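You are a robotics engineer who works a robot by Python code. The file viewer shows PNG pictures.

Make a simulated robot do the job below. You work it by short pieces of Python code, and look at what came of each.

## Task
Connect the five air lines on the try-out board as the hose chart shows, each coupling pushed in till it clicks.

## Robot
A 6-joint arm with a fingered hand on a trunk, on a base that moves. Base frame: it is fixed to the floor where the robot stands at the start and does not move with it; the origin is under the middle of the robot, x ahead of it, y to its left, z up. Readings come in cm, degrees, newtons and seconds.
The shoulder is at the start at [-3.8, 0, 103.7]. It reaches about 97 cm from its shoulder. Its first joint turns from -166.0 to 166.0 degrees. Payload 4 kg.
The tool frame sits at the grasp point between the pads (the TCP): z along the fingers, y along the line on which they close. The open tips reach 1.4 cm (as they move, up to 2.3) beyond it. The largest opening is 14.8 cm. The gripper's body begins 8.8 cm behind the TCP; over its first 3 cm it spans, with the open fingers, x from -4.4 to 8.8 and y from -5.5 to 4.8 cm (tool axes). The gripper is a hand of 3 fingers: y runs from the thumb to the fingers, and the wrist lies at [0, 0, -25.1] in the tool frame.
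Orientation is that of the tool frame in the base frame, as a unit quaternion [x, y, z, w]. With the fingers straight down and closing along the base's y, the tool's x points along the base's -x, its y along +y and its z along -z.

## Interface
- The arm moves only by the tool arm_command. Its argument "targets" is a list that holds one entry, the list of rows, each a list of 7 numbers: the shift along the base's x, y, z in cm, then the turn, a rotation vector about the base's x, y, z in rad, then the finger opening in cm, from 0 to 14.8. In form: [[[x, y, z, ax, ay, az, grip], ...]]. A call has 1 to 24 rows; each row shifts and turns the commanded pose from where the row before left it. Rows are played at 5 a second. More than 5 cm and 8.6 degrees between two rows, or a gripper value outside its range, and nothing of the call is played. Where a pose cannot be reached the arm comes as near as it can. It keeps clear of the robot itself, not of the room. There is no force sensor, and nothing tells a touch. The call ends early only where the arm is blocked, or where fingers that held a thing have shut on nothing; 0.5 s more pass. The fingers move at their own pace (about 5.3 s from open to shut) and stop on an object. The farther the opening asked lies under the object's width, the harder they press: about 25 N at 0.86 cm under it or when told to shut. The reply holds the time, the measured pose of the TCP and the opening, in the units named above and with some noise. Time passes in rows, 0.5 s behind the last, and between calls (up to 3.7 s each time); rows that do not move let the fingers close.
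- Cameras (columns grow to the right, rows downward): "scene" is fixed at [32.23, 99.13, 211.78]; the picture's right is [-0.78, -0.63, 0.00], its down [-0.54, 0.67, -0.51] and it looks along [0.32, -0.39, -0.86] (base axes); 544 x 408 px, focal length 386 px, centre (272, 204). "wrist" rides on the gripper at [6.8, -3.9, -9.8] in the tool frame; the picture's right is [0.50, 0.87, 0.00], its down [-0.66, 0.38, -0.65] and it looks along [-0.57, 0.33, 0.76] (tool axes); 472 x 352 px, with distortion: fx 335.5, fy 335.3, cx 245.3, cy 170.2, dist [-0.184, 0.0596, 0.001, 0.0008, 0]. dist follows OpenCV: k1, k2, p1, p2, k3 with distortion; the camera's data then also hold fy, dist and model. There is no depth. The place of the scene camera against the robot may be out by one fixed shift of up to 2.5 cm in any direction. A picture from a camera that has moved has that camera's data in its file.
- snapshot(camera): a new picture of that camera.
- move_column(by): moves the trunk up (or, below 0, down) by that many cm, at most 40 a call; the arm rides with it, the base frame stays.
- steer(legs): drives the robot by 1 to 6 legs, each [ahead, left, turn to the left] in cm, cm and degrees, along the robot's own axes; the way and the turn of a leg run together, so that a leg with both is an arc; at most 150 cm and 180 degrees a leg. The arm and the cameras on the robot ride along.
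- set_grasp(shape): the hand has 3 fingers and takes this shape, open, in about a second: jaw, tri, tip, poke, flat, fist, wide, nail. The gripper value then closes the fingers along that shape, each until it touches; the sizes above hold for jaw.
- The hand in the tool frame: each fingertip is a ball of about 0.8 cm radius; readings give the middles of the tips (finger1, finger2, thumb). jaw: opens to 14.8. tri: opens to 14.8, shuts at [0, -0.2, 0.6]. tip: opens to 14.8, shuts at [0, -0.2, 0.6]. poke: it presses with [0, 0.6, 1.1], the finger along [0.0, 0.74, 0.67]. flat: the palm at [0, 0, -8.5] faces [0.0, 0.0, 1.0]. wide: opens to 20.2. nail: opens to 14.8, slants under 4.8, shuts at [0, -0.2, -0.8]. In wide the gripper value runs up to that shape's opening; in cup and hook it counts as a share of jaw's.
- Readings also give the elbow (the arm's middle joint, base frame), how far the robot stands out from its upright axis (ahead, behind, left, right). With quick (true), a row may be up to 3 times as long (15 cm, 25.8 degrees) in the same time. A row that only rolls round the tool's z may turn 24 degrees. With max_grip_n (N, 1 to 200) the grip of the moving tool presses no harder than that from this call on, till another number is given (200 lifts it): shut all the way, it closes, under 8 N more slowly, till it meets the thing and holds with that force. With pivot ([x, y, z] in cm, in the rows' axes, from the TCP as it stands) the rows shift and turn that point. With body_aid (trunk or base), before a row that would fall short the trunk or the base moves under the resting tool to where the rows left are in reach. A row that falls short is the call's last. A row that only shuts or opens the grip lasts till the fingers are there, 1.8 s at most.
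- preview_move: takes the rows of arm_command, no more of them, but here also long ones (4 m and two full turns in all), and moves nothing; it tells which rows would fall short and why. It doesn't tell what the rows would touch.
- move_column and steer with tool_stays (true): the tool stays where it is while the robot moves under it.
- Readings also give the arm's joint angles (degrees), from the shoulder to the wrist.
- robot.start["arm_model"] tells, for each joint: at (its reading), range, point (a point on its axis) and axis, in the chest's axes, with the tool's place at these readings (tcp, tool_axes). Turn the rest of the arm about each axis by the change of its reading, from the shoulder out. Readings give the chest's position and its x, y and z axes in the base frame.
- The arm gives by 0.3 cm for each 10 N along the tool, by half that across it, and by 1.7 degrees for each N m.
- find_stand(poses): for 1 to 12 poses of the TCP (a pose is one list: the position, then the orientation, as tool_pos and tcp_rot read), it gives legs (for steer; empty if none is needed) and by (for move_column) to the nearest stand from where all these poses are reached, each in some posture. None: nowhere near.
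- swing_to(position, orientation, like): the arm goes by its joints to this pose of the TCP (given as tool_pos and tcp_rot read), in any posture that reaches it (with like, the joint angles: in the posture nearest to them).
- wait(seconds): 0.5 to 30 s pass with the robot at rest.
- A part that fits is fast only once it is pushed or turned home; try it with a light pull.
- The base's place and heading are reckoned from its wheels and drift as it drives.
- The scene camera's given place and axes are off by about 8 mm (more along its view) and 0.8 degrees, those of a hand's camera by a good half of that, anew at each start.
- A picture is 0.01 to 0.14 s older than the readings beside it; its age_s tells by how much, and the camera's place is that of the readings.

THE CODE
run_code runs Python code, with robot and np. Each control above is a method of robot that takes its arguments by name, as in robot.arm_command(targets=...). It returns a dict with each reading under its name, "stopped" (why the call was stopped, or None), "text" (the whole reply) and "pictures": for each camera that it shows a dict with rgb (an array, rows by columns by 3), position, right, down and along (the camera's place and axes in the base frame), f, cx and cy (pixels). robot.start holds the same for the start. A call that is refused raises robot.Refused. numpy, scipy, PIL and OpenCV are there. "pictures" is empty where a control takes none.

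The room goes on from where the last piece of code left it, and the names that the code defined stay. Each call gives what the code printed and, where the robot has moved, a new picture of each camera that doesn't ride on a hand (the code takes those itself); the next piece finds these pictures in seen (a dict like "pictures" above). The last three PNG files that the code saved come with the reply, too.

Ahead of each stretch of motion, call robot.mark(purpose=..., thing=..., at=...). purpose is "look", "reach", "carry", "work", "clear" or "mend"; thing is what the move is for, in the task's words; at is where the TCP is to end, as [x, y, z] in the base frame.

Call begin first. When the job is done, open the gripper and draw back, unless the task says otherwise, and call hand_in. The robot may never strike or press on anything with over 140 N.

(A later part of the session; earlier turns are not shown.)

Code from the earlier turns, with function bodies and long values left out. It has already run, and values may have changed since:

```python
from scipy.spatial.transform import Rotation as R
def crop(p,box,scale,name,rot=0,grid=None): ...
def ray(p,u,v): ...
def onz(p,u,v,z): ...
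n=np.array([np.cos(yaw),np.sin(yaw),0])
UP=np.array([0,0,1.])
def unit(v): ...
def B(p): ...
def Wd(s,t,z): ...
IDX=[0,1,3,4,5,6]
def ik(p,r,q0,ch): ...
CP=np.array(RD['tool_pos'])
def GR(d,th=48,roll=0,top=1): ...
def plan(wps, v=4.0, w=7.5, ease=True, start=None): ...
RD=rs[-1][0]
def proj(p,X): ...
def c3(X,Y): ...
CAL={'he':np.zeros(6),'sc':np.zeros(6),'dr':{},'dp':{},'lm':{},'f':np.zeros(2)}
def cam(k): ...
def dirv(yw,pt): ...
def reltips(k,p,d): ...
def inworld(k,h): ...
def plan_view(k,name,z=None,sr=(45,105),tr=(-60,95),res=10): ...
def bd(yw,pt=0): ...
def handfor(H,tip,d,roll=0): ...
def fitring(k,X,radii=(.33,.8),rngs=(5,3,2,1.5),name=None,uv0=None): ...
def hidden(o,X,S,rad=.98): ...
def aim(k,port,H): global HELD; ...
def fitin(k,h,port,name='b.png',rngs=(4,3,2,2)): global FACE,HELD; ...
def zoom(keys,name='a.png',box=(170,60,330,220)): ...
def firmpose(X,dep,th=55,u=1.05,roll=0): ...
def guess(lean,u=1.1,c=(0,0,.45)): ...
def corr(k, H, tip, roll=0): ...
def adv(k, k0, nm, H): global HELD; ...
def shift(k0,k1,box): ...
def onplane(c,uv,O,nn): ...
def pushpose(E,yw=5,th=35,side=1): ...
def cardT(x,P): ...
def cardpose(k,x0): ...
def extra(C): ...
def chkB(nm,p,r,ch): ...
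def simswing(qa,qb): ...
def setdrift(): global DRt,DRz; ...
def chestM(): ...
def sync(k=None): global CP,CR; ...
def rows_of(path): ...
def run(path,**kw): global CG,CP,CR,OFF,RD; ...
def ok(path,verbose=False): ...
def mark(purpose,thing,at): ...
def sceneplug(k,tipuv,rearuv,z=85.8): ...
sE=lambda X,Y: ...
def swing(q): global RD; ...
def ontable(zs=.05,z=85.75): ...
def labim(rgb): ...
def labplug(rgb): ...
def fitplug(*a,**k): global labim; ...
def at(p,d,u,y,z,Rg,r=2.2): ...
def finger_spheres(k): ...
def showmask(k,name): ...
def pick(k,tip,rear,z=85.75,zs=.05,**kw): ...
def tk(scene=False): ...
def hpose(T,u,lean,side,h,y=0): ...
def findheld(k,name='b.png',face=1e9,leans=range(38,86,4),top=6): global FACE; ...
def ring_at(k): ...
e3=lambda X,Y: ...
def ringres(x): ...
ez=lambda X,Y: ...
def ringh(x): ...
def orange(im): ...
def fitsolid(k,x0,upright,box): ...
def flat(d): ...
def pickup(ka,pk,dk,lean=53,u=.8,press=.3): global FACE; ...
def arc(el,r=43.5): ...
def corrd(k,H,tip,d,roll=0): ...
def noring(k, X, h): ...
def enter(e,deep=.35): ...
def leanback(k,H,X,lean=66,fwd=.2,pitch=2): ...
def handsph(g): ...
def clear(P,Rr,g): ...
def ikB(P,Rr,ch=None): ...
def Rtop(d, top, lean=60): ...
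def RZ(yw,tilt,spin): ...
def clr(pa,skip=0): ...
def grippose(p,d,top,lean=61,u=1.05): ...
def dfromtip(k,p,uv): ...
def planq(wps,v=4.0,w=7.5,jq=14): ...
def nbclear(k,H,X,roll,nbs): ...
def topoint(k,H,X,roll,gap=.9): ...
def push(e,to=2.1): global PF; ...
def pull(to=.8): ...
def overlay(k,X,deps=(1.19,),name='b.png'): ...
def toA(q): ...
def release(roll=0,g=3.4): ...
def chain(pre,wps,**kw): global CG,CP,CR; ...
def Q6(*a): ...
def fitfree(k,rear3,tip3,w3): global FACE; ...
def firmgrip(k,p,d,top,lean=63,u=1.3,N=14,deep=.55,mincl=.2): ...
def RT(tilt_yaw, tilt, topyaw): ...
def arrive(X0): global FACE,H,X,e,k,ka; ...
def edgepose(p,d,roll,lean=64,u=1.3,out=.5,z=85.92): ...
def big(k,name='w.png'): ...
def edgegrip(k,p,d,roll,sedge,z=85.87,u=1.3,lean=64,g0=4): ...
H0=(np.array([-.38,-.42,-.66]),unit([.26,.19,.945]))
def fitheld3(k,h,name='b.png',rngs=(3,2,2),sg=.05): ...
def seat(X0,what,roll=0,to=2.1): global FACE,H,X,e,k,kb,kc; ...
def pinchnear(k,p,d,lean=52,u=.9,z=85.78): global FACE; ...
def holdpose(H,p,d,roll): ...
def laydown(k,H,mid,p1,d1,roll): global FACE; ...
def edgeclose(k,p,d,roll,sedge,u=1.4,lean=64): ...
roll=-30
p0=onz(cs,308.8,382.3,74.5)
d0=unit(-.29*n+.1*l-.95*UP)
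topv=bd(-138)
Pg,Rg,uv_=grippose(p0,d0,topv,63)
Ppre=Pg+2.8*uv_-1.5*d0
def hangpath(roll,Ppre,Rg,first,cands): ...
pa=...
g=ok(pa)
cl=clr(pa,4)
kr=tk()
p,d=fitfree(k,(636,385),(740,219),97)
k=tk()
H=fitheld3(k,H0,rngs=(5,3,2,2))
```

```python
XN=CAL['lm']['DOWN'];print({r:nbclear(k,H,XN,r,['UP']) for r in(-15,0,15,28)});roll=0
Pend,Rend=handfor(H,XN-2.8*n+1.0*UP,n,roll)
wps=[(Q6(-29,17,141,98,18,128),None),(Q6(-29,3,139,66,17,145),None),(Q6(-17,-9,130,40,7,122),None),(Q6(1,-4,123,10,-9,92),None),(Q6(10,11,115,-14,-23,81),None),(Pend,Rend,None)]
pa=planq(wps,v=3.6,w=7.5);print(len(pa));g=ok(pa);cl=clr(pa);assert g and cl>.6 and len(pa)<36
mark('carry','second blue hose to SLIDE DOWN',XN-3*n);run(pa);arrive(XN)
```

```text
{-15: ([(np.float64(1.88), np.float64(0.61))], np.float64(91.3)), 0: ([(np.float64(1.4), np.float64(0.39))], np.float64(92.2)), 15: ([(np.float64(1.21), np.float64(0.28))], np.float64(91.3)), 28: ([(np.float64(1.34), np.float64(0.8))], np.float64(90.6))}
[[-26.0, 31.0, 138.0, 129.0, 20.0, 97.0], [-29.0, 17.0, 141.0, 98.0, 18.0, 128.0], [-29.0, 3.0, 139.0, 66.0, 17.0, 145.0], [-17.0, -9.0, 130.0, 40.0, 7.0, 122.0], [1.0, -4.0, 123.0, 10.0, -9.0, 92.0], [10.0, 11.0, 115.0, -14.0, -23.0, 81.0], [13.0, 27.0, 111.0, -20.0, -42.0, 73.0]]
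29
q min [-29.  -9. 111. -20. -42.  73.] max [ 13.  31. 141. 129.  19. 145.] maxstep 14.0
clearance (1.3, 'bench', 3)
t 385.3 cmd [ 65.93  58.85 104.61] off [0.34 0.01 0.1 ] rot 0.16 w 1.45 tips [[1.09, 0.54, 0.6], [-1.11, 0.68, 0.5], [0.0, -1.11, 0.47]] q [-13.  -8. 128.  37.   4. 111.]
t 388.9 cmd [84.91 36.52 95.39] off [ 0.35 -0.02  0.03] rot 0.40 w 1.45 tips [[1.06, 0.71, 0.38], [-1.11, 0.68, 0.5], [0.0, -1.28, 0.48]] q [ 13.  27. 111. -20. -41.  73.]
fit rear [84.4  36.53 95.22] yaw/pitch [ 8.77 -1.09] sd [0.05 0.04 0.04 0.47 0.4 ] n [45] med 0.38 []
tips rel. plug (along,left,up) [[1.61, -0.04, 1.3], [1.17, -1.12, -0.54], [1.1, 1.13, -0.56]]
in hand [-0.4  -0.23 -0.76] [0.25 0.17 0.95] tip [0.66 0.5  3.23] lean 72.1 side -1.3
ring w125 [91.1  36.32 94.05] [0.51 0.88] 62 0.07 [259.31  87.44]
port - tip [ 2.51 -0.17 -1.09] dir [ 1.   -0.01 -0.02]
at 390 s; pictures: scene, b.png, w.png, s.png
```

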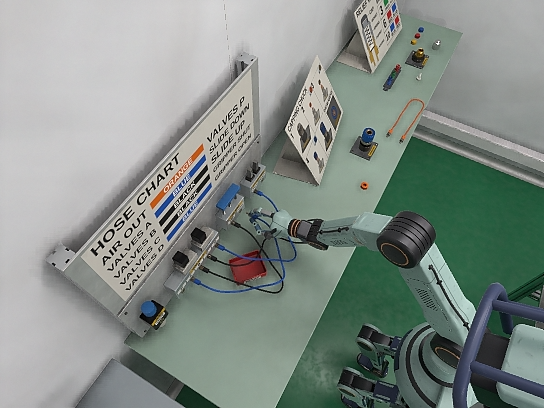

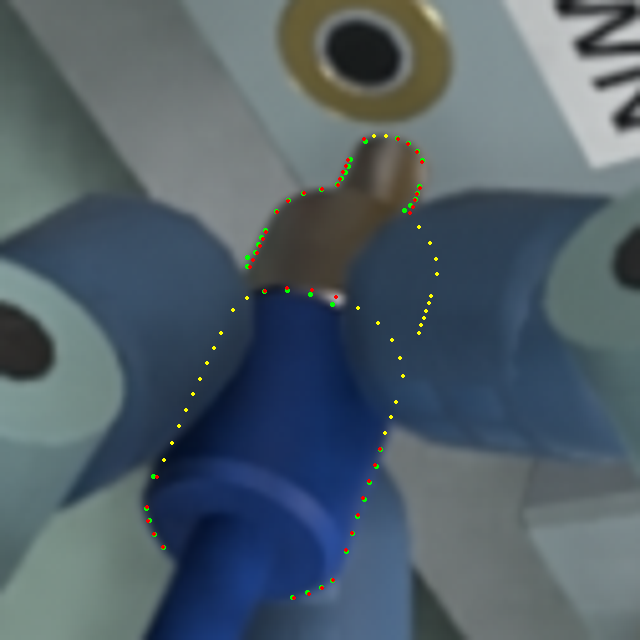

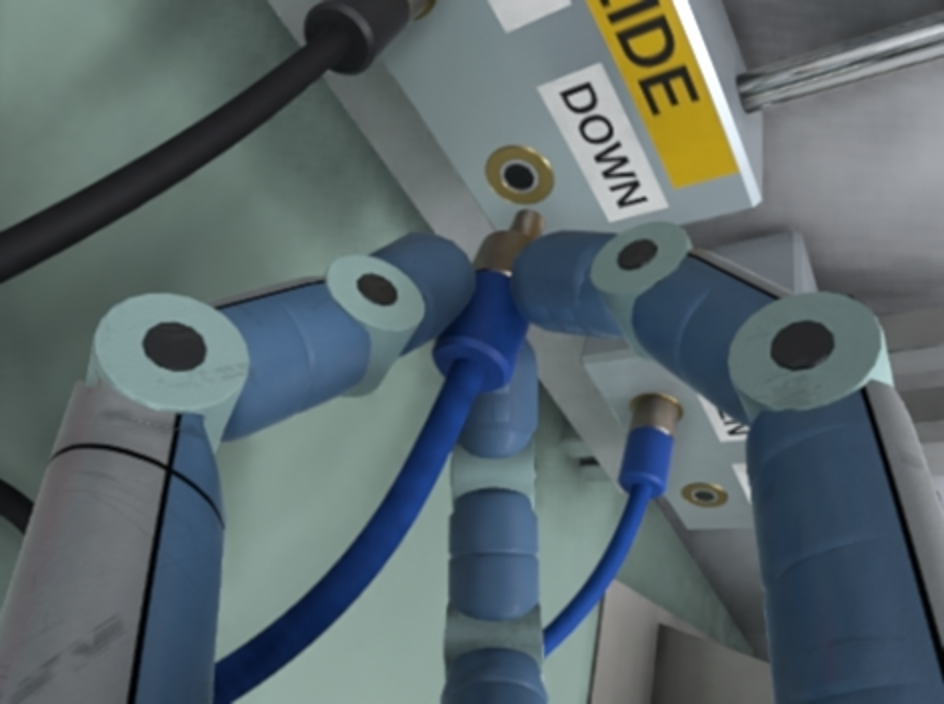

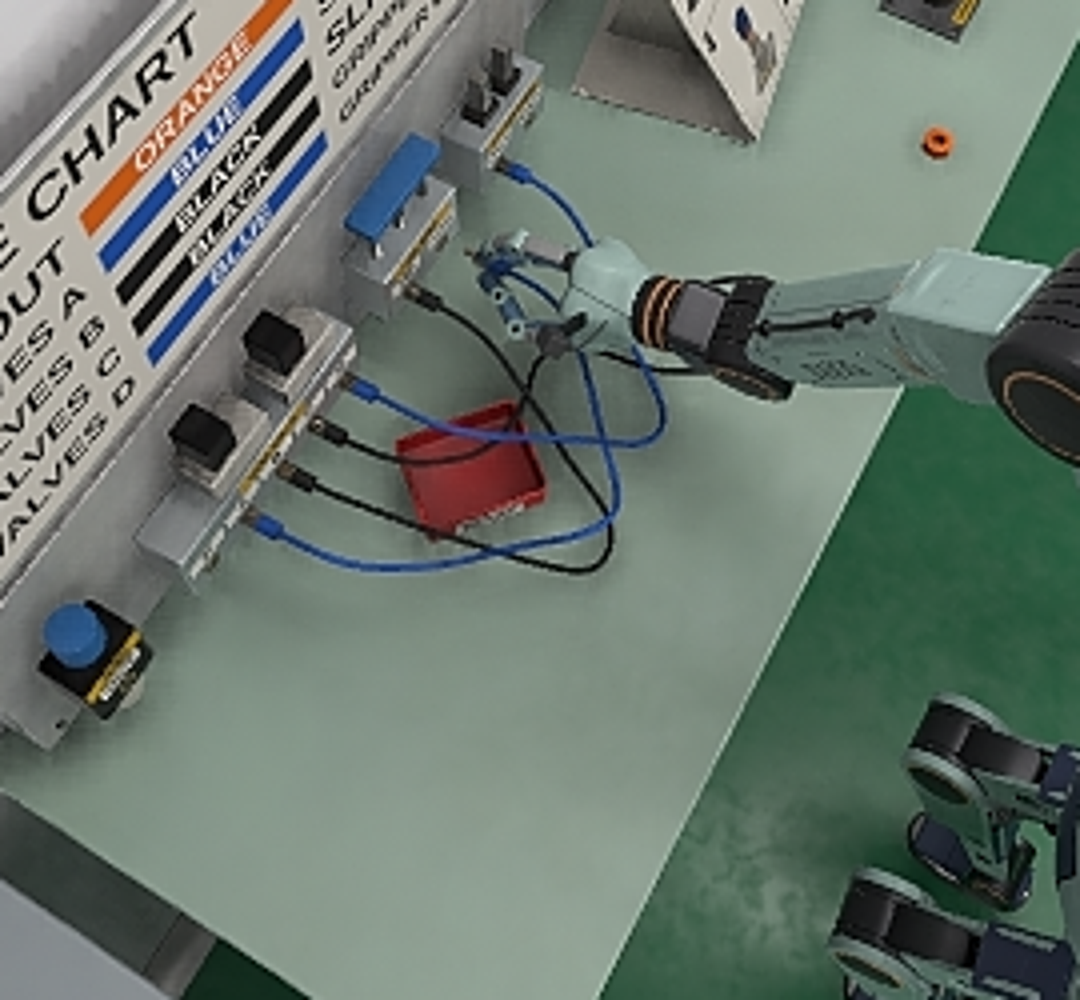

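```python
H=fitheld3(k,H);seat(XN,'blue hose into SLIDE DOWN',roll)
p0,d0=sceneplug('Sw118',(350,229.4),(338.7,233.1))
Rg=GR(d0,52);print(ikB(at(p0,d0,.9,0,86,Rg,2.15),Rg)[IDX])
```

```text
fit rear [84.41 36.53 95.22] yaw/pitch [ 8.74 -1.05] sd [0.03 0.03 0.03 0.39 0.35] n [45] med 0.5 []
tips rel. plug (along,left,up) [[1.61, -0.04, 1.3], [1.17, -1.11, -0.53], [1.09, 1.14, -0.55]]
in hand [-0.4  -0.23 -0.75] [0.25 0.17 0.95] tip [0.66 0.5  3.23]
q min [ 13.  27. 108. -20. -43.  73.] max [ 13.  31. 111. -20. -41.  73.] maxstep 2.0
t 390.8 cmd [86.51 36.32 94.24] off [0.35 0.05 0.02] rot 0.45 w 1.45 tips [[1.06, 0.71, 0.38], [-1.11, 0.68, 0.5], [0.0, -1.28, 0.48]] q [ 12.  31. 108. -20. -42.  73.]
ring w126 [91.1  36.38 94.11] [0.5  0.88] 54 0.12 [268.98  96.55]
port - tip [0.89 0.08 0.08] dir [ 1.   -0.01 -0.  ]
fit rear [86.02 36.31 94.03] yaw/pitch [9.07 0.15] sd [0.03 0.03 0.03 0.33 0.31] n [47] med 0.49 []
tips rel. plug (along,left,up) [[1.62, -0.04, 1.3], [1.17, -1.11, -0.53], [1.09, 1.14, -0.55]]
in hand [-0.41 -0.22 -0.75] [0.26 0.17 0.95] tip [0.67 0.51 3.23]
ring w126 [91.1  36.38 94.11] [0.5  0.88] 54 0.12 [268.98  96.55]
port - tip [0.89 0.08 0.07] dir [ 1. -0.  0.]
t 393.9 cmd [89.5  36.4  94.31] off [-0.3   0.12  0.1 ] rot 0.58 w 1.47 tips [[0.98, 0.62, 0.45], [-1.26, 0.63, 0.55], [0.0, -1.28, 0.48]] q [ 12.  33. 102. -20. -39.  74.]
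t 394.8 cmd [88.2  36.4  94.31] off [0.71 0.1  0.13] rot 0.37 w 1.29 tips [[1.11, 0.74, 0.51], [-1.17, 0.68, 0.54], [-0.02, -1.16, 0.52]] q [ 12.  32. 104. -20. -40.  74.]
advance pushed 1.45, pulled 1.15
rear [58.16 23.15 85.8 ] yaw -131.0531827274169 len 4.523043380689614
[  9.58  36.95  91.59 138.16 -77.93  24.29]
at 395 s; pictures: scene, b.png, a.png
```

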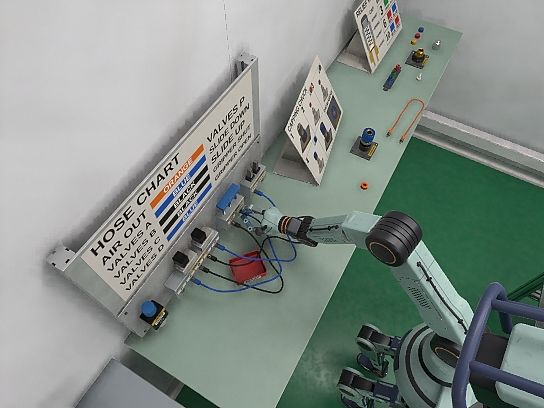

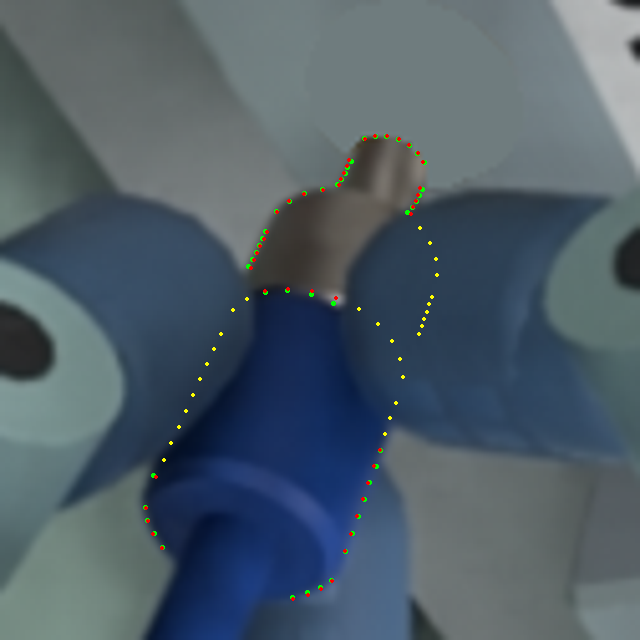

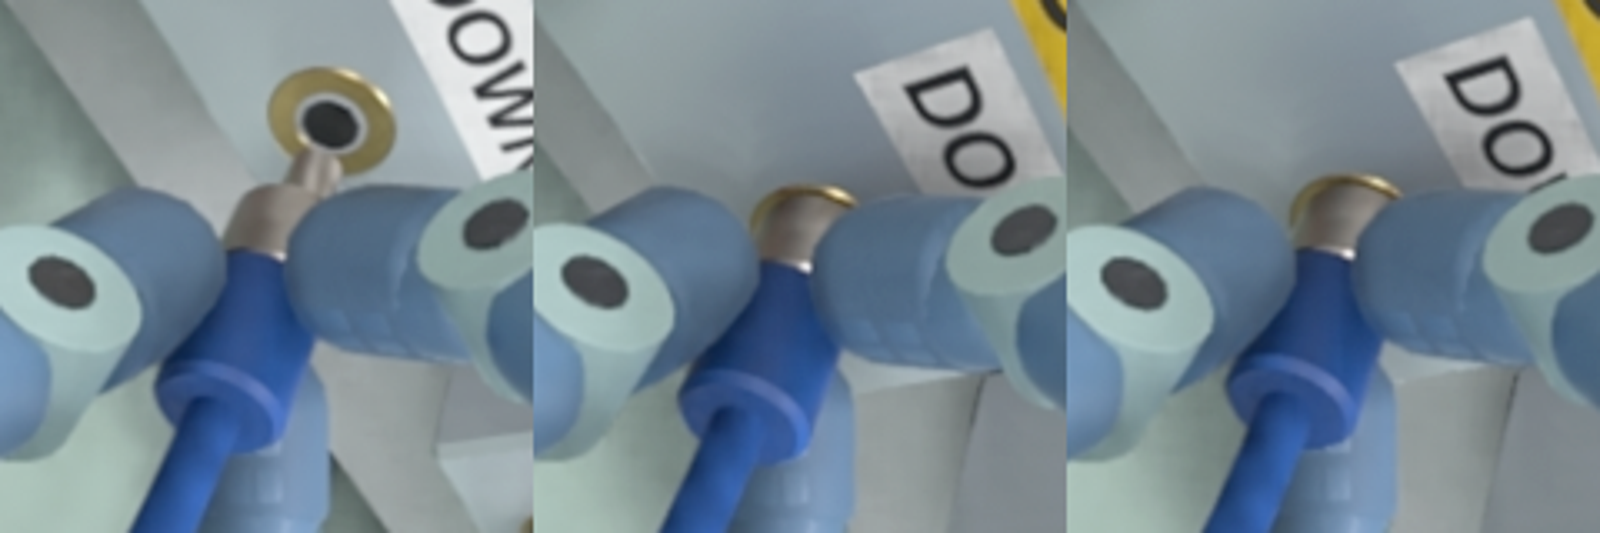

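```python
p0=p0+.15*d0;Rg=GR(d0,52);Ppre=at(p0,d0,.6,0,87.7,Rg,2.3)-.25*n
pa=chain(release(roll),[(Wd(76,33,103),GR(bd(-35),60),3),(Wd(59,23,95),GR(bd(-118),53),3),(Ppre,Rg,3)],v=4.2,w=8.2)
print(len(pa));g=ok(pa);cl=clr(pa,4);assert g and cl>1 and len(pa)<36
mark('clear','SLIDE DOWN plug',pa[4][0]);run(pa[:5]);kr=tk()
mark('reach','loose end of the black hose from C',Ppre-1.9*UP);run(pa[5:])
k=tk(True);ka=k;big(k);zoom([kr],box=(150,40,330,220));FACE=1e9;p,d=fitplug([k],p0,d0,prior=ontable(.1,85.78),hose=True,rngs=(9,6,4,2,2));reltips(k,p,d)
```

```text
[[13.0, 26.0, 109.0, -22.0, -40.0, 75.0], [1.0, 9.0, 117.0, 70.0, -30.0, 11.0], [6.0, 27.0, 97.0, 132.0, -78.0, 16.0], [10.0, 35.0, 92.0, 138.0, -79.0, 23.0]]
26
q min [  1.   9.  92. -22. -79.  11.] max [ 13.  35. 117. 138. -31.  75.] maxstep 14.0
clearance (1.8, 'bench', 25)
t 397.1 cmd [86.32 36.4  97.51] off [0.24 0.02 0.25] rot 0.48 w 3.42 tips [[2.11, 1.23, 0.67], [-2.12, 1.27, 0.61], [0.04, -2.55, 0.58]] q [ 13.  26. 108. -22. -39.  75.]
t 401.7 cmd [57.26 22.41 88.98] off [0.26 0.05 0.12] rot 0.45 w 3.03 tips [[2.06, 1.12, 0.61], [-2.0, 1.17, 0.56], [0.08, -2.29, 0.63]] q [ 10.  35.  91. 139. -79.  23.]
fit rear [57.89 22.88 85.8 ] yaw/pitch [-121.12   -0.7 ] sd [0.04 0.01 0.06 0.37 0.56] n [62] med 0.46 []
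tips rel. plug (along,left,up) [[2.45, 0.04, 4.84], [0.25, -2.01, 2.12], [0.39, 2.03, 2.12]]
at 402 s; pictures: scene, w.png, a.png, c.png
```

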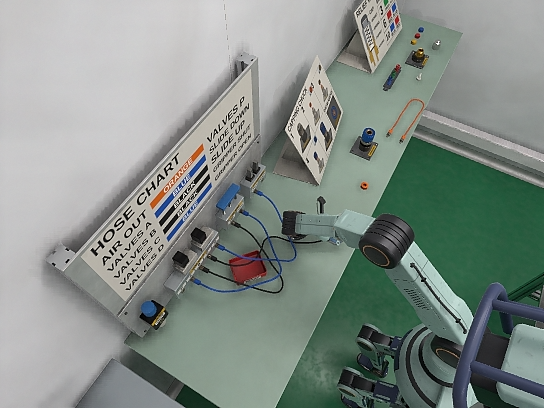

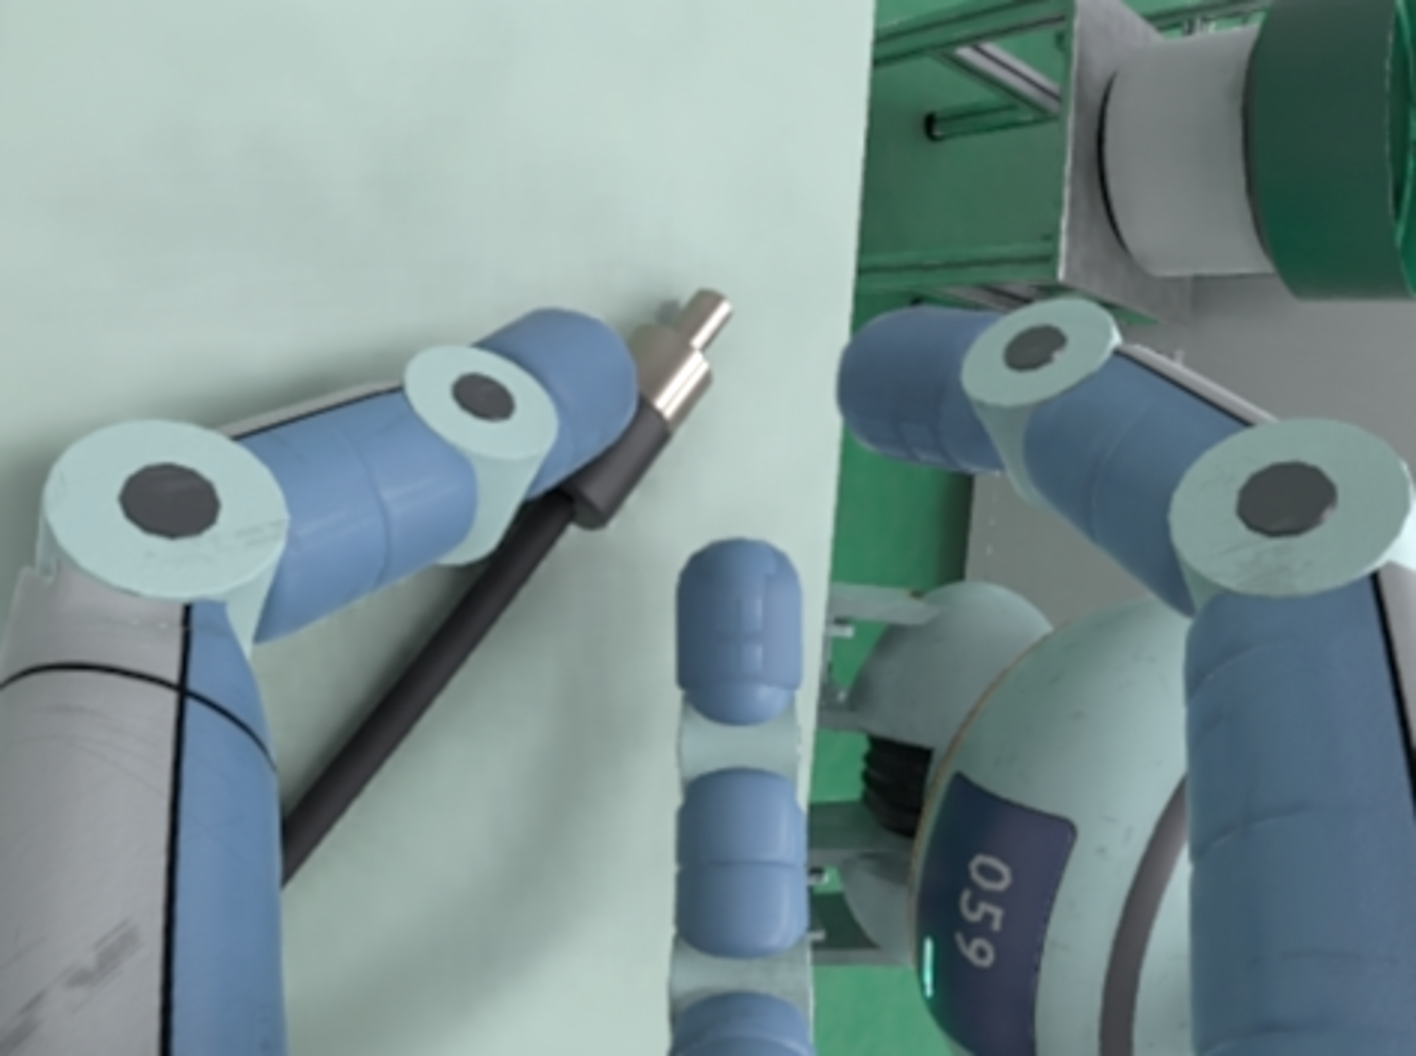

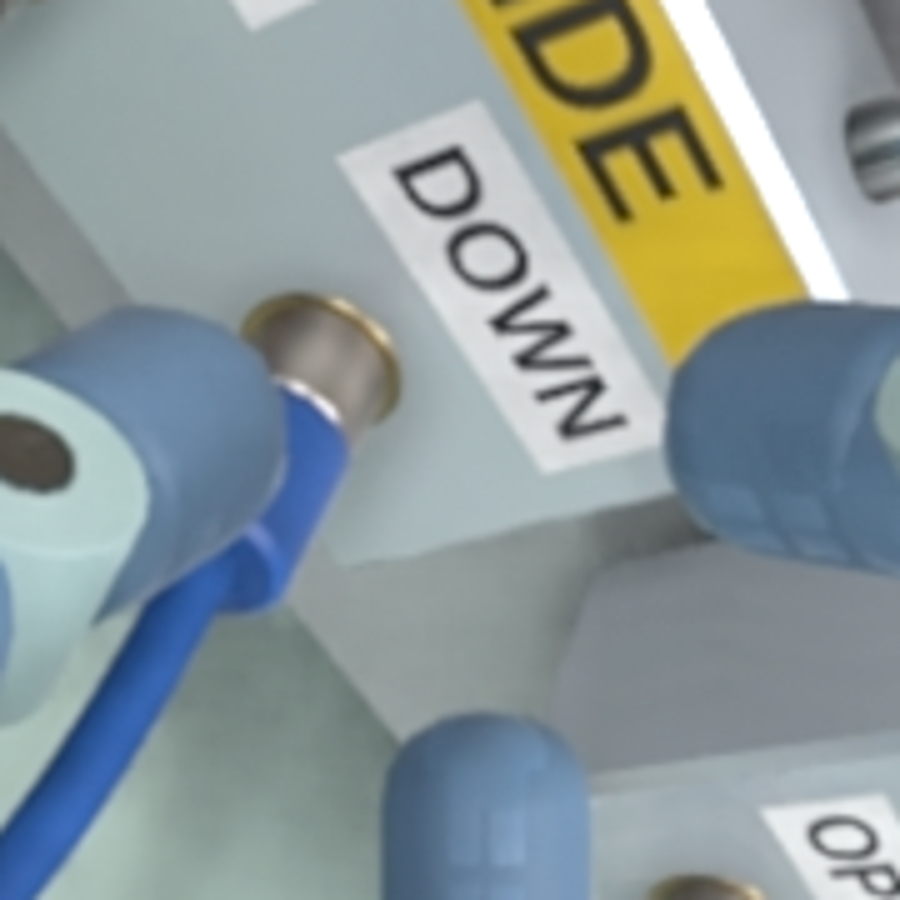

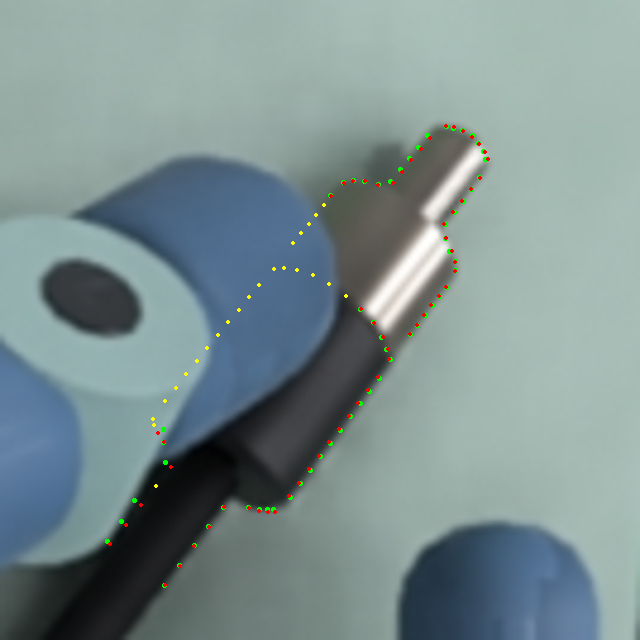

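```python
for yw in(-120,-130,-140,-150):
    for pt,z in((0,85.9),(-10,85.4),(-20,84.9)):
        o=[]
        for ro in(0,15,30,45):
            for le in(56,64):
                r=GR(bd(yw,pt),le,ro)
                s=next((s for s in np.arange(51,44,-.2) if min(clear(Wd(s,30,z)-r.apply([0,0,.57]),r,g)[0] for g in(1.2,3))>=0),44);o.append((round(s,1),ro,le))
        print(yw,pt,[(float(a),b,c_) for a,b,c_ in sorted(o,reverse=True)[:3]])
k,H=pinchnear(k,p,d)
```

```text
-120 0 [(50.4, 30, 56), (49.8, 45, 56), (49.4, 30, 64)]
-120 -10 [(50.0, 45, 56), (49.0, 45, 64), (48.2, 30, 64)]
-120 -20 [(48.6, 45, 56), (48.4, 45, 64), (48.0, 30, 64)]
-130 0 [(49.2, 30, 56), (48.4, 45, 56), (48.2, 15, 56)]
-130 -10 [(48.6, 45, 56), (48.4, 30, 64), (48.4, 30, 56)]
-130 -20 [(48.6, 45, 56), (48.2, 30, 64), (48.2, 30, 56)]
-140 0 [(48.4, 15, 56), (48.0, 30, 56), (47.0, 45, 56)]
-140 -10 [(48.0, 30, 56), (47.2, 45, 56), (47.2, 30, 64)]
-140 -20 [(48.4, 30, 56), (47.4, 45, 56), (47.4, 30, 64)]
-150 0 [(47.4, 15, 56), (46.8, 30, 56), (46.4, 15, 64)]
-150 -10 [(47.4, 15, 56), (46.8, 30, 56), (46.8, 15, 64)]
-150 -20 [(47.4, 30, 56), (47.4, 15, 56), (47.2, 15, 64)]
q min [ 10.  35.  91. 138. -79.  23.] max [ 10.  36.  93. 139. -77.  24.] maxstep 1.0
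t 402.5 cmd [57.06 22.04 87.35] off [0.4  0.19 0.09] rot 0.61 w 2.6 tips [[1.62, 0.94, 0.52], [-1.55, 0.91, 0.46], [-0.01, -1.91, 0.47]] q [ 10.  36.  92. 138. -77.  24.]
fit rear [58.19 22.94 86.01] yaw/pitch [-121.85   -2.36] sd [0.1  0.02 0.11 0.45 0.57] n [60] med 0.49 []
tips rel. plug (along,left,up) [[2.55, -0.06, 2.68], [0.9, -1.65, 0.49], [0.81, 1.56, 0.41]]
to go -0.013975441615426824 0.0866736696172006 -0.25260702164658344
t 403.9 cmd [57.13 21.99 86.79] off [0.36 0.21 0.05] rot 0.60 w 1.55 tips [[0.84, 0.51, 0.36], [-1.2, 0.91, 0.49], [-0.03, -1.43, 0.5]] q [ 10.  37.  92. 138. -77.  24.]
t 404.6 cmd [57.13 21.99 87.79] off [ 0.3   0.21 -0.12] rot 0.58 w 1.58 tips [[0.84, 0.51, 0.36], [-1.22, 0.86, 0.43], [-0.03, -1.43, 0.5]] q [ 10.  36.  92. 138. -78.  23.]
search [ 0.7  52.44  1.34 -0.47  0.04] 0.9055378220610454
fit rear [57.92 22.77 86.5 ] yaw/pitch [-120.25   -1.77] sd [0.06 0.01 0.06 0.43 0.46] n [44] med 0.46 []
tips rel. plug (along,left,up) [[1.63, -0.02, 1.81], [0.71, -1.35, 0.49], [0.72, 1.23, 0.34]]
in hand [-1.26 -0.71  0.14] [0.52 0.29 0.8 ] tip [0.94 0.5  3.5 ] lean 53.3 side 0.6
at 405 s; pictures: scene, c.png, b.png, a.png
```

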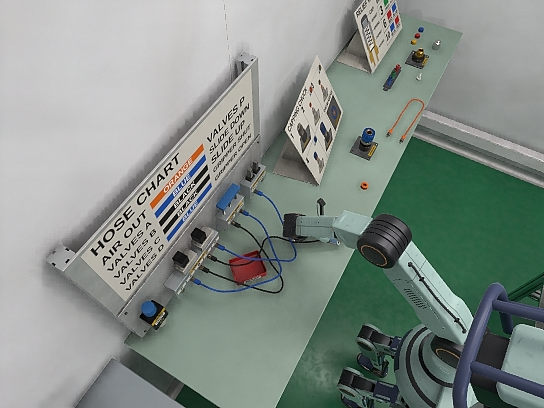

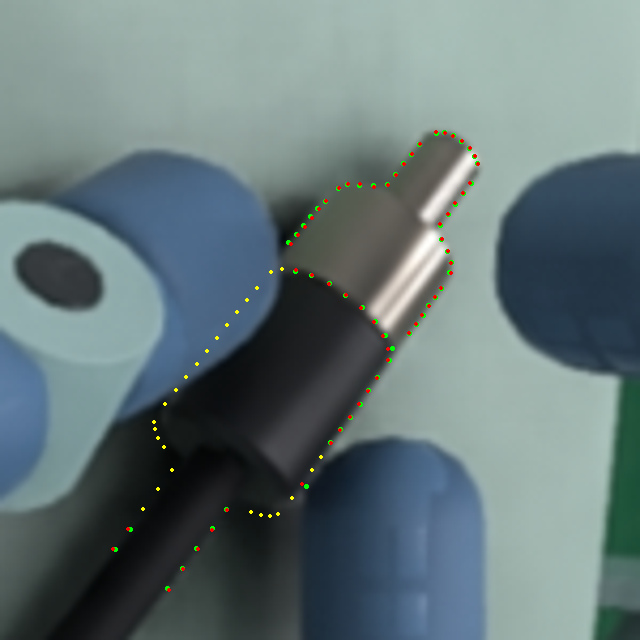

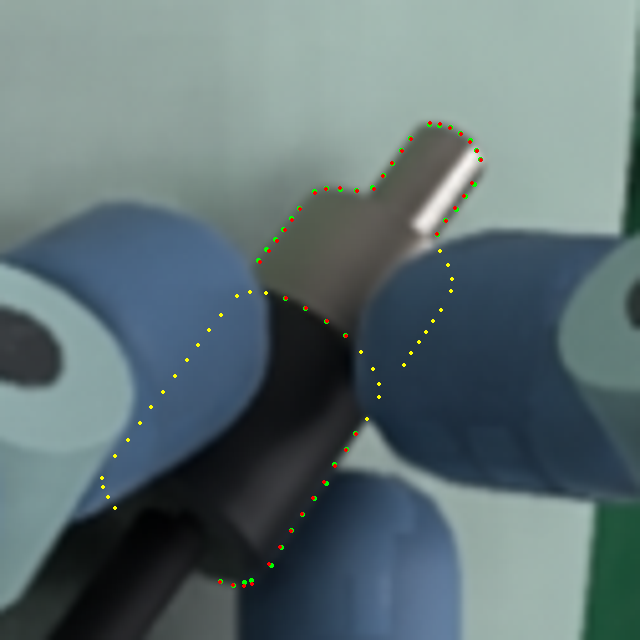

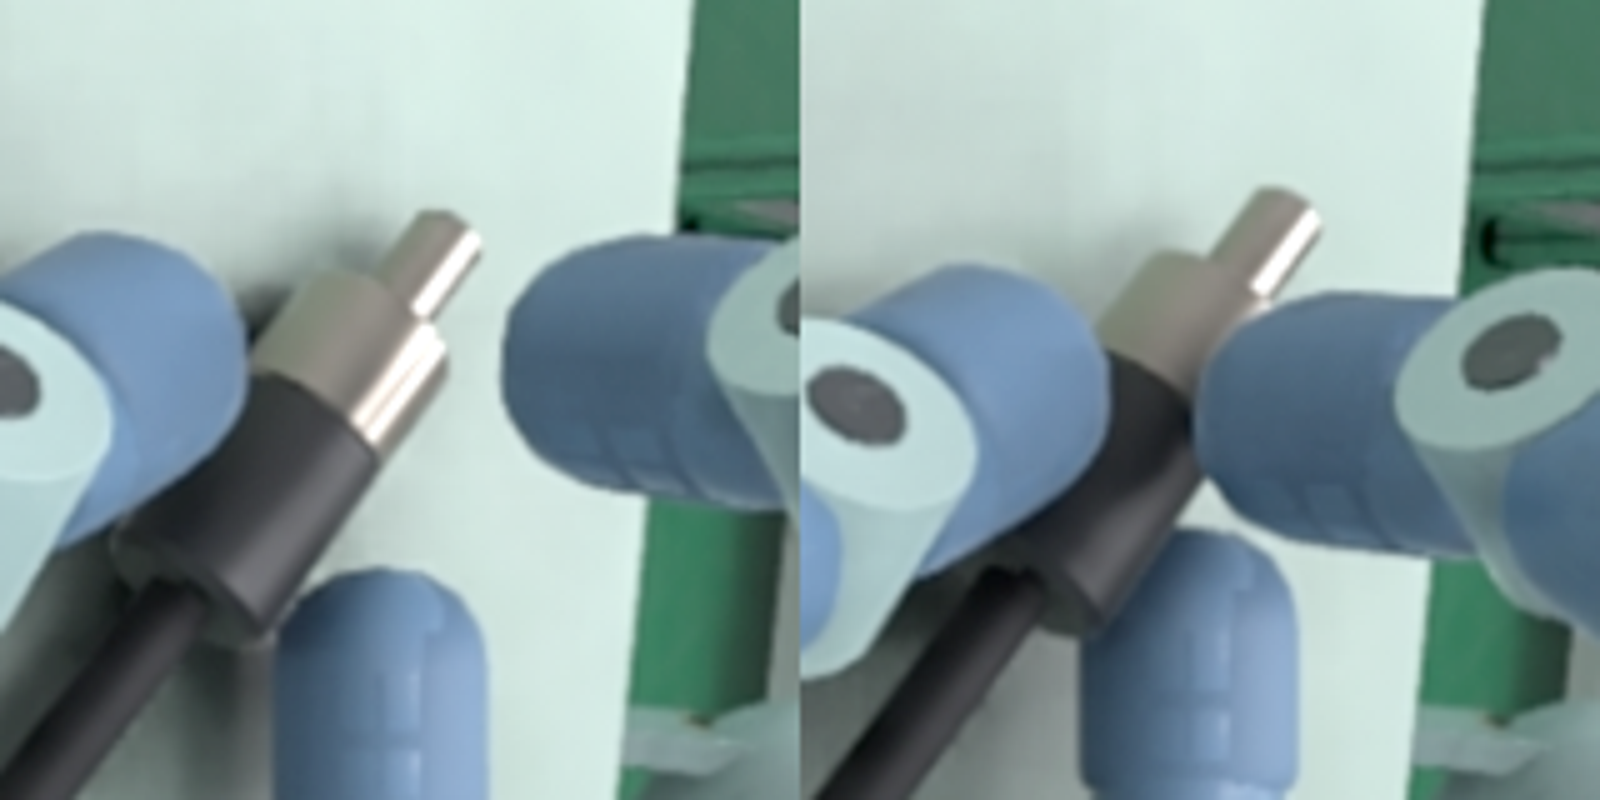

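```python
off=.7*(cam(k)['P']-CP)*[1,1,0];p1=Wd(48.4,34,85.9);d1=bd(-138,-6)
w=[(holdpose(H,pp,dd,ro)[0]-off,holdpose(H,pp,dd,ro)[1],None) for pp,dd,ro in[(Wd(54,28.5,86.25),bd(-134),0),(Wd(50.5,32.5,86.2),bd(-137),3),(p1,d1,15)]]
pa=plan(w,v=1.6,w=5);pa+=[(pa[-1][0],pa[-1][1],3.6)];assert ok(pa) and clr(pa)>-.1
mark('carry','black hose plug to the bench edge',p1+d1);run(pa)
k=tk(True);ka=k;big(k);crop(cam('S'+k),(200,180,420,340),5,'s.png',grid=20)
```

```text
q min [ -3.  23.  92. 138. -79.  23.] max [ 10.  36. 119. 144. -69.  58.] maxstep 6.0
clearance (0.6, 'bench', 5)
t 408.1 cmd [47.33 33.54 87.01] off [0.37 0.16 0.1 ] rot 0.47 w 3.66 tips [[2.22, 1.22, 0.51], [-2.25, 1.38, 0.54], [0.01, -2.6, 0.62]] q [ -3.  23. 118. 141. -69.  58.]
at 408 s; pictures: scene, w.png, s.png
```

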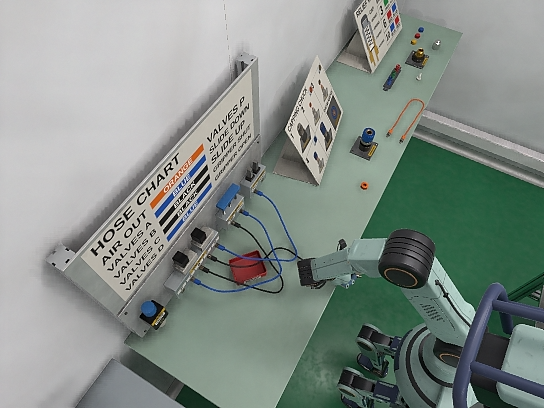

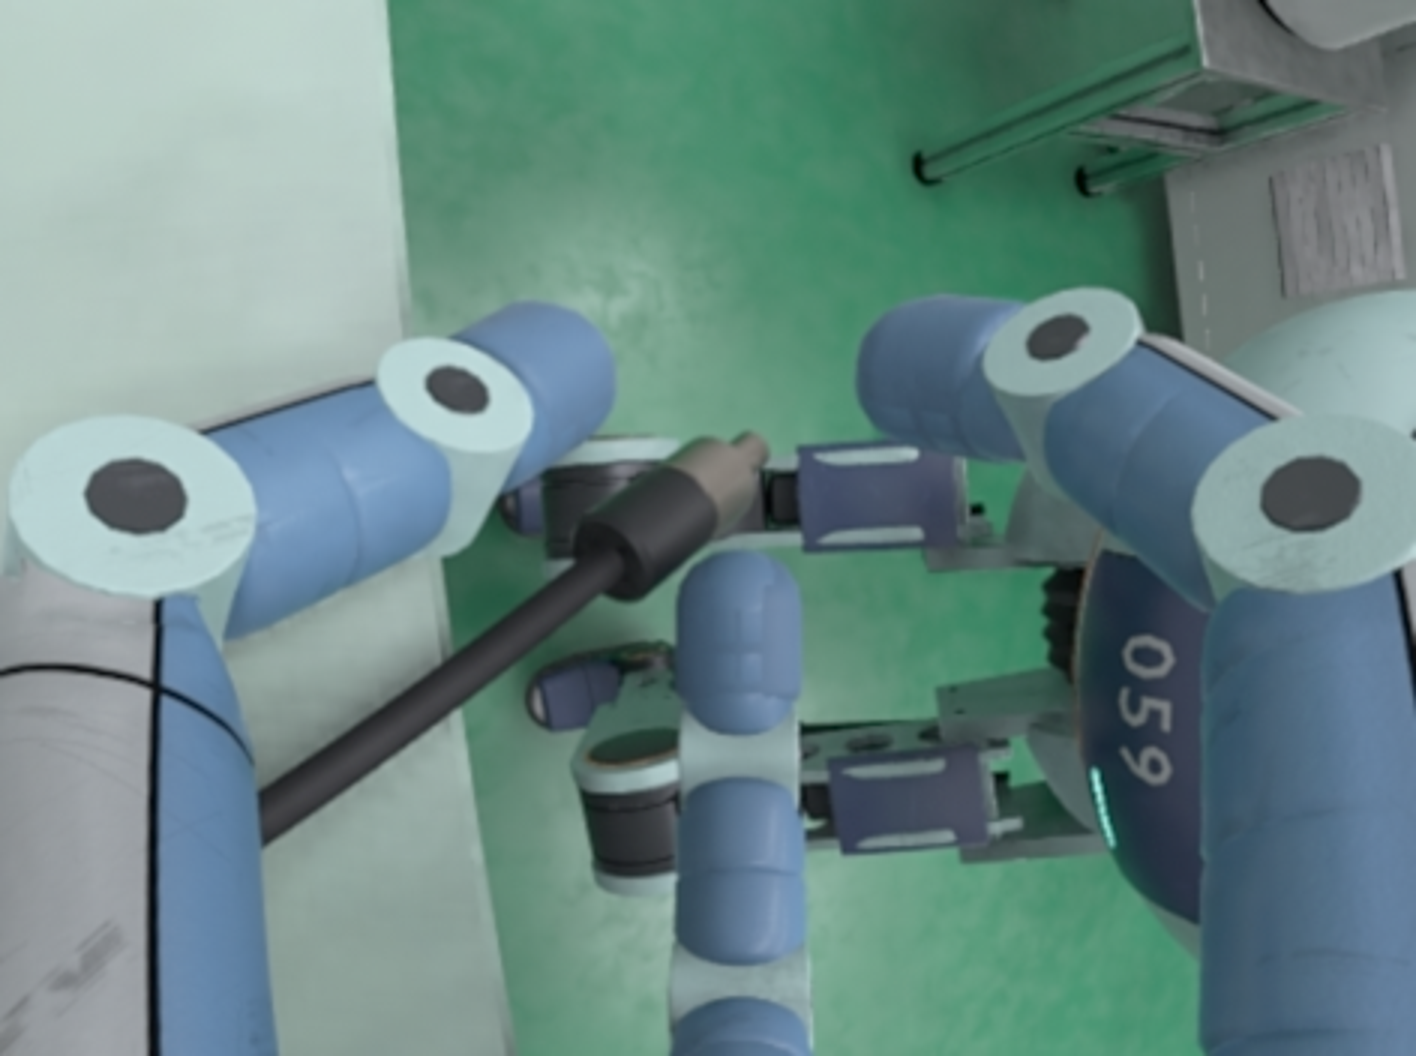

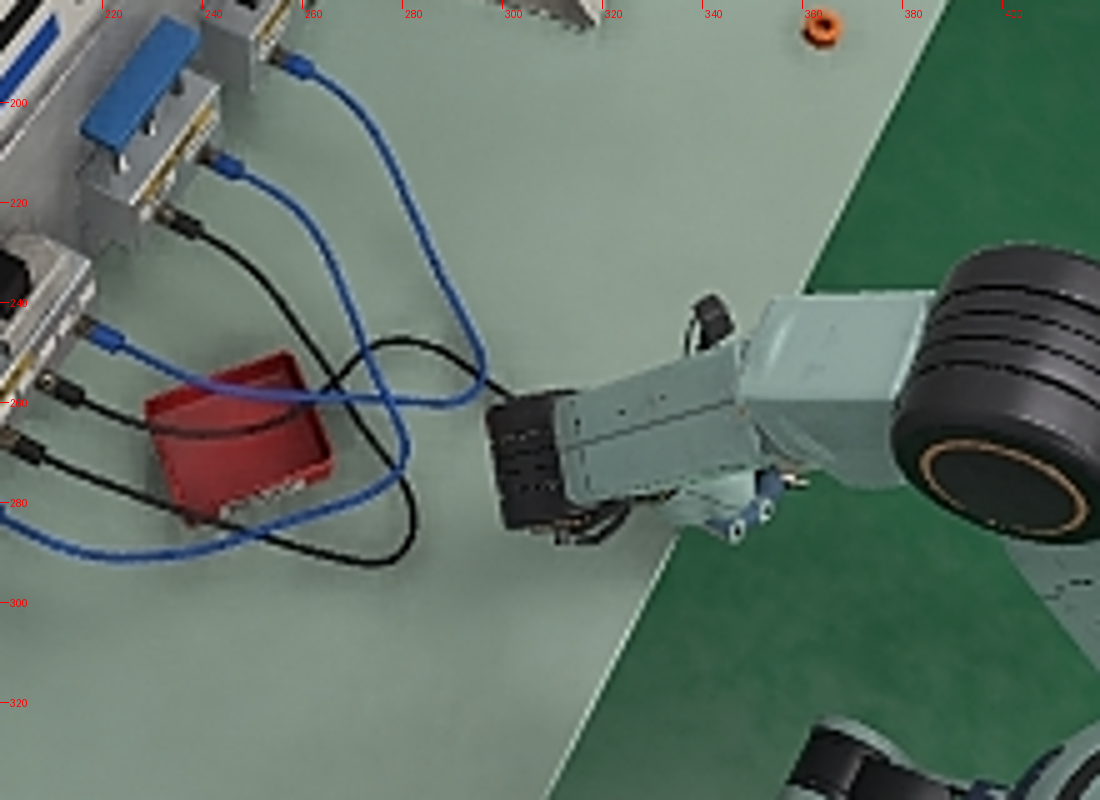

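```python
p,d=fitfree(k,(612,558),(757,446),100);c=cam(k);print(B(onz(c,*c3(405,270),84.9)),B(onz(c,*c3(490,900),84.9)),proj(cam('S'+k),p+4.19*d))
o=[]
for ro in range(-10,70,10):
    for le in(54,58,62,66):
        r=GR(d,le,ro);tp=R.from_rotvec(d*np.radians(ro)).apply(unit(UP-d*d[2]));P=p+1.35*d-.35*tp-r.apply([0,0,.57]);q=ik(P,r,RD['joint angles'],chestM())[0]
        o.append((min(clear(P,r,g)[0] for g in(1.2,3)),ro,le,q[IDX].round(0).tolist()))
for x in sorted(o,reverse=True)[:12]: print(x)
```

```text
fit rear [48.65 34.43 84.77] yaw/pitch [-151.59  -25.79] sd [0.06 0.01 0.11 0.23 0.44] n [78] med 0.5 []
[-0.85 -0.29 -0.44]
[50.95 30.32 84.9 ] [51.01 38.66 84.9 ] [360.12 275.77]
(-0.6, 10, 54, [8.0, 20.0, 119.0, 160.0, -56.0, 54.0])
(-0.7, 20, 54, [5.0, 20.0, 120.0, 153.0, -55.0, 70.0])
(-0.8, 10, 58, [7.0, 22.0, 116.0, 160.0, -60.0, 55.0])
(-0.9, 20, 58, [5.0, 22.0, 117.0, 154.0, -60.0, 69.0])
(-1.0, 20, 62, [4.0, 25.0, 114.0, 155.0, -64.0, 69.0])
(-1.0, 10, 66, [6.0, 28.0, 110.0, 159.0, -69.0, 56.0])
(-1.0, 10, 62, [7.0, 25.0, 113.0, 160.0, -65.0, 55.0])
(-1.0, 0, 62, [9.0, 26.0, 111.0, 164.0, -66.0, 42.0])
(-1.0, 0, 58, [10.0, 23.0, 114.0, 165.0, -62.0, 41.0])
(-1.0, 0, 54, [11.0, 21.0, 116.0, 166.0, -58.0, 40.0])
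(-1.0, -10, 54, [14.0, 23.0, 114.0, 171.0, -61.0, 26.0])
(-1.1, 60, 66, [-2.0, 33.0, 111.0, 145.0, -75.0, 116.0])
at 408 s; pictures: c.png
```

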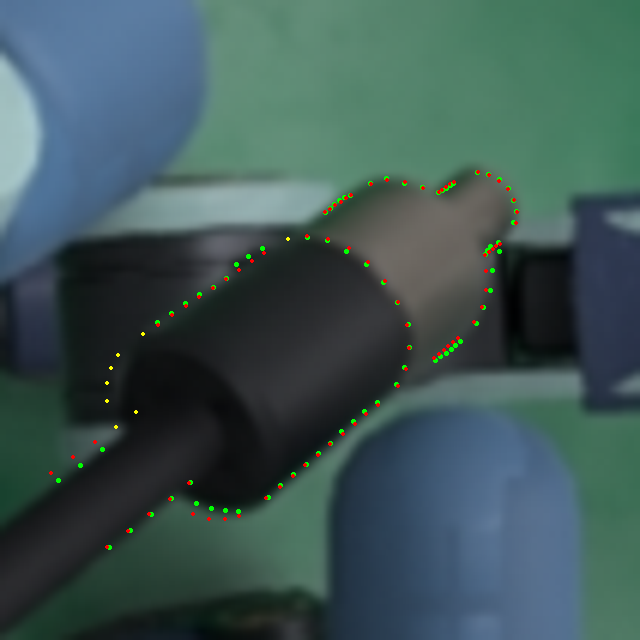

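```python
o_,r_=ray(c,*c3(614,557));
for D in(14,14.5,15,15.5):
    pp=o_+D*r_;pp,dd=fitplug([k],pp,dfromtip(k,pp,c3(757,446)),rngs=(1.5,1.5),hose=False,name='c%d.png'%(D*2) if D==15 else None)
# hose where it crosses the edge
print(B(onz(c,*c3(440,690),85.3)),B(onz(c,*c3(300,797),85.9)))
o=[]
for ro in range(0,50,5):
    for le in(42,46,50,54):
        r=GR(d,le,ro);P=p+1.65*d-r.apply([0,0,.57]);q=ik(P,r,RD['joint angles'],chestM())[0]
        o.append((min(clear(P,r,g)[0] for g in(1.4,2.6)),ro,le,q[IDX].round(0).tolist()))
for le in(42,46,50,54): print(sorted([x for x in o if x[2]==le],reverse=True)[:2])
```

```text
fit rear [48.59 34.36 84.85] yaw/pitch [-152.2   -27.47] sd [0.03 0.01 0.08 0.24 0.52] n [70] med 0.34 []
fit rear [48.57 34.39 84.72] yaw/pitch [-151.98  -26.56] sd [0.04 0.01 0.08 0.25 0.49] n [71] med 0.41 []
fit rear [48.54 34.42 84.57] yaw/pitch [-151.55  -25.43] sd [0.04 0.01 0.09 0.25 0.49] n [71] med 0.4 []
fit rear [48.47 34.44 84.44] yaw/pitch [-151.32  -25.16] sd [0.05 0.01 0.1  0.28 0.48] n [72] med 0.52 []
[51.27 35.62 85.3 ] [53.17 36.39 85.9 ]
[(0.6, 15, 42, [9.0, 12.0, 129.0, 155.0, -41.0, 62.0]), (0.4, 20, 42, [6.0, 12.0, 130.0, 149.0, -41.0, 72.0])]
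[(0.4, 15, 46, [8.0, 14.0, 126.0, 155.0, -46.0, 62.0]), (0.1, 20, 46, [6.0, 14.0, 127.0, 151.0, -46.0, 71.0])]
[(0.1, 15, 50, [7.0, 17.0, 123.0, 156.0, -51.0, 62.0]), (-0.1, 20, 50, [5.0, 17.0, 124.0, 152.0, -51.0, 70.0])]
[(-0.1, 15, 54, [7.0, 19.0, 120.0, 156.0, -55.0, 62.0]), (-0.3, 20, 54, [5.0, 19.0, 121.0, 153.0, -55.0, 70.0])]
at 408 s; pictures: c30.png
```

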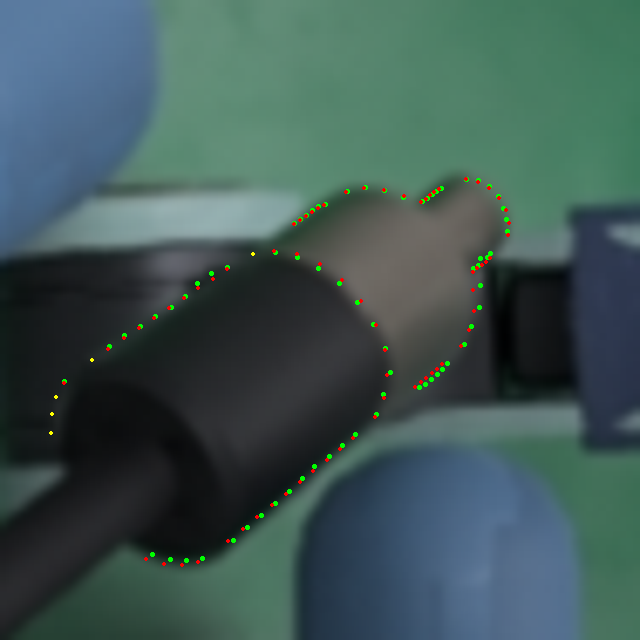

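```python
p=Wd(48.54,34.42,84.55);d=dirv(-151.6,-25.5);tp=R.from_rotvec(d*np.radians(13)).apply(unit(UP-d*d[2]));Rg=GR(d,53,13);off=.7*(cam(k)['P']-CP)
Pg=p+1.4*d-Rg.apply([0,0,.57])-off
pa=plan([(Pg+.9*tp,Rg,3.1)],v=1.2,w=6);assert ok(pa);clr(pa);mark('reach','black hose plug at the edge',Pg);run(pa)
k=tk();kb=k;FACE=1e9;p2,d2=fitplug([k],p,d,rngs=(6,4,2,2),hose=True,name='b.png');p,d=fitplug([ka,k],p2,d2,rngs=(3,2,2),hose=True);reltips(k,p,d);big(k)
```

```text
q min [ -3.  17. 118. 141. -69.  58.] max [  7.  23. 122. 158. -55.  59.] maxstep 3.0
clearance (0.7, 'bench', 5)
t 410.1 cmd [46.9  34.17 85.17] off [0.37 0.21 0.05] rot 0.34 w 2.91 tips [[2.08, 1.17, 0.63], [-2.16, 1.04, 0.64], [0.0, -2.32, 0.6]] q [  7.  18. 121. 158. -55.  59.]
fit rear [48.43 34.49 84.22] yaw/pitch [-151.11  -24.55] sd [0.01 0.02 0.05 0.24 0.47] n [85] med 0.5 []
fit rear [48.45 34.45 84.37] yaw/pitch [-151.35  -25.14] sd [0.01 0.01 0.03 0.16 0.31] n [79, 85] med 0.52 []
tips rel. plug (along,left,up) [[2.59, -0.64, 2.72], [0.32, -1.9, -0.64], [0.41, 1.94, 0.45]]
at 410 s; pictures: scene, b.png, c.png, w.png
```

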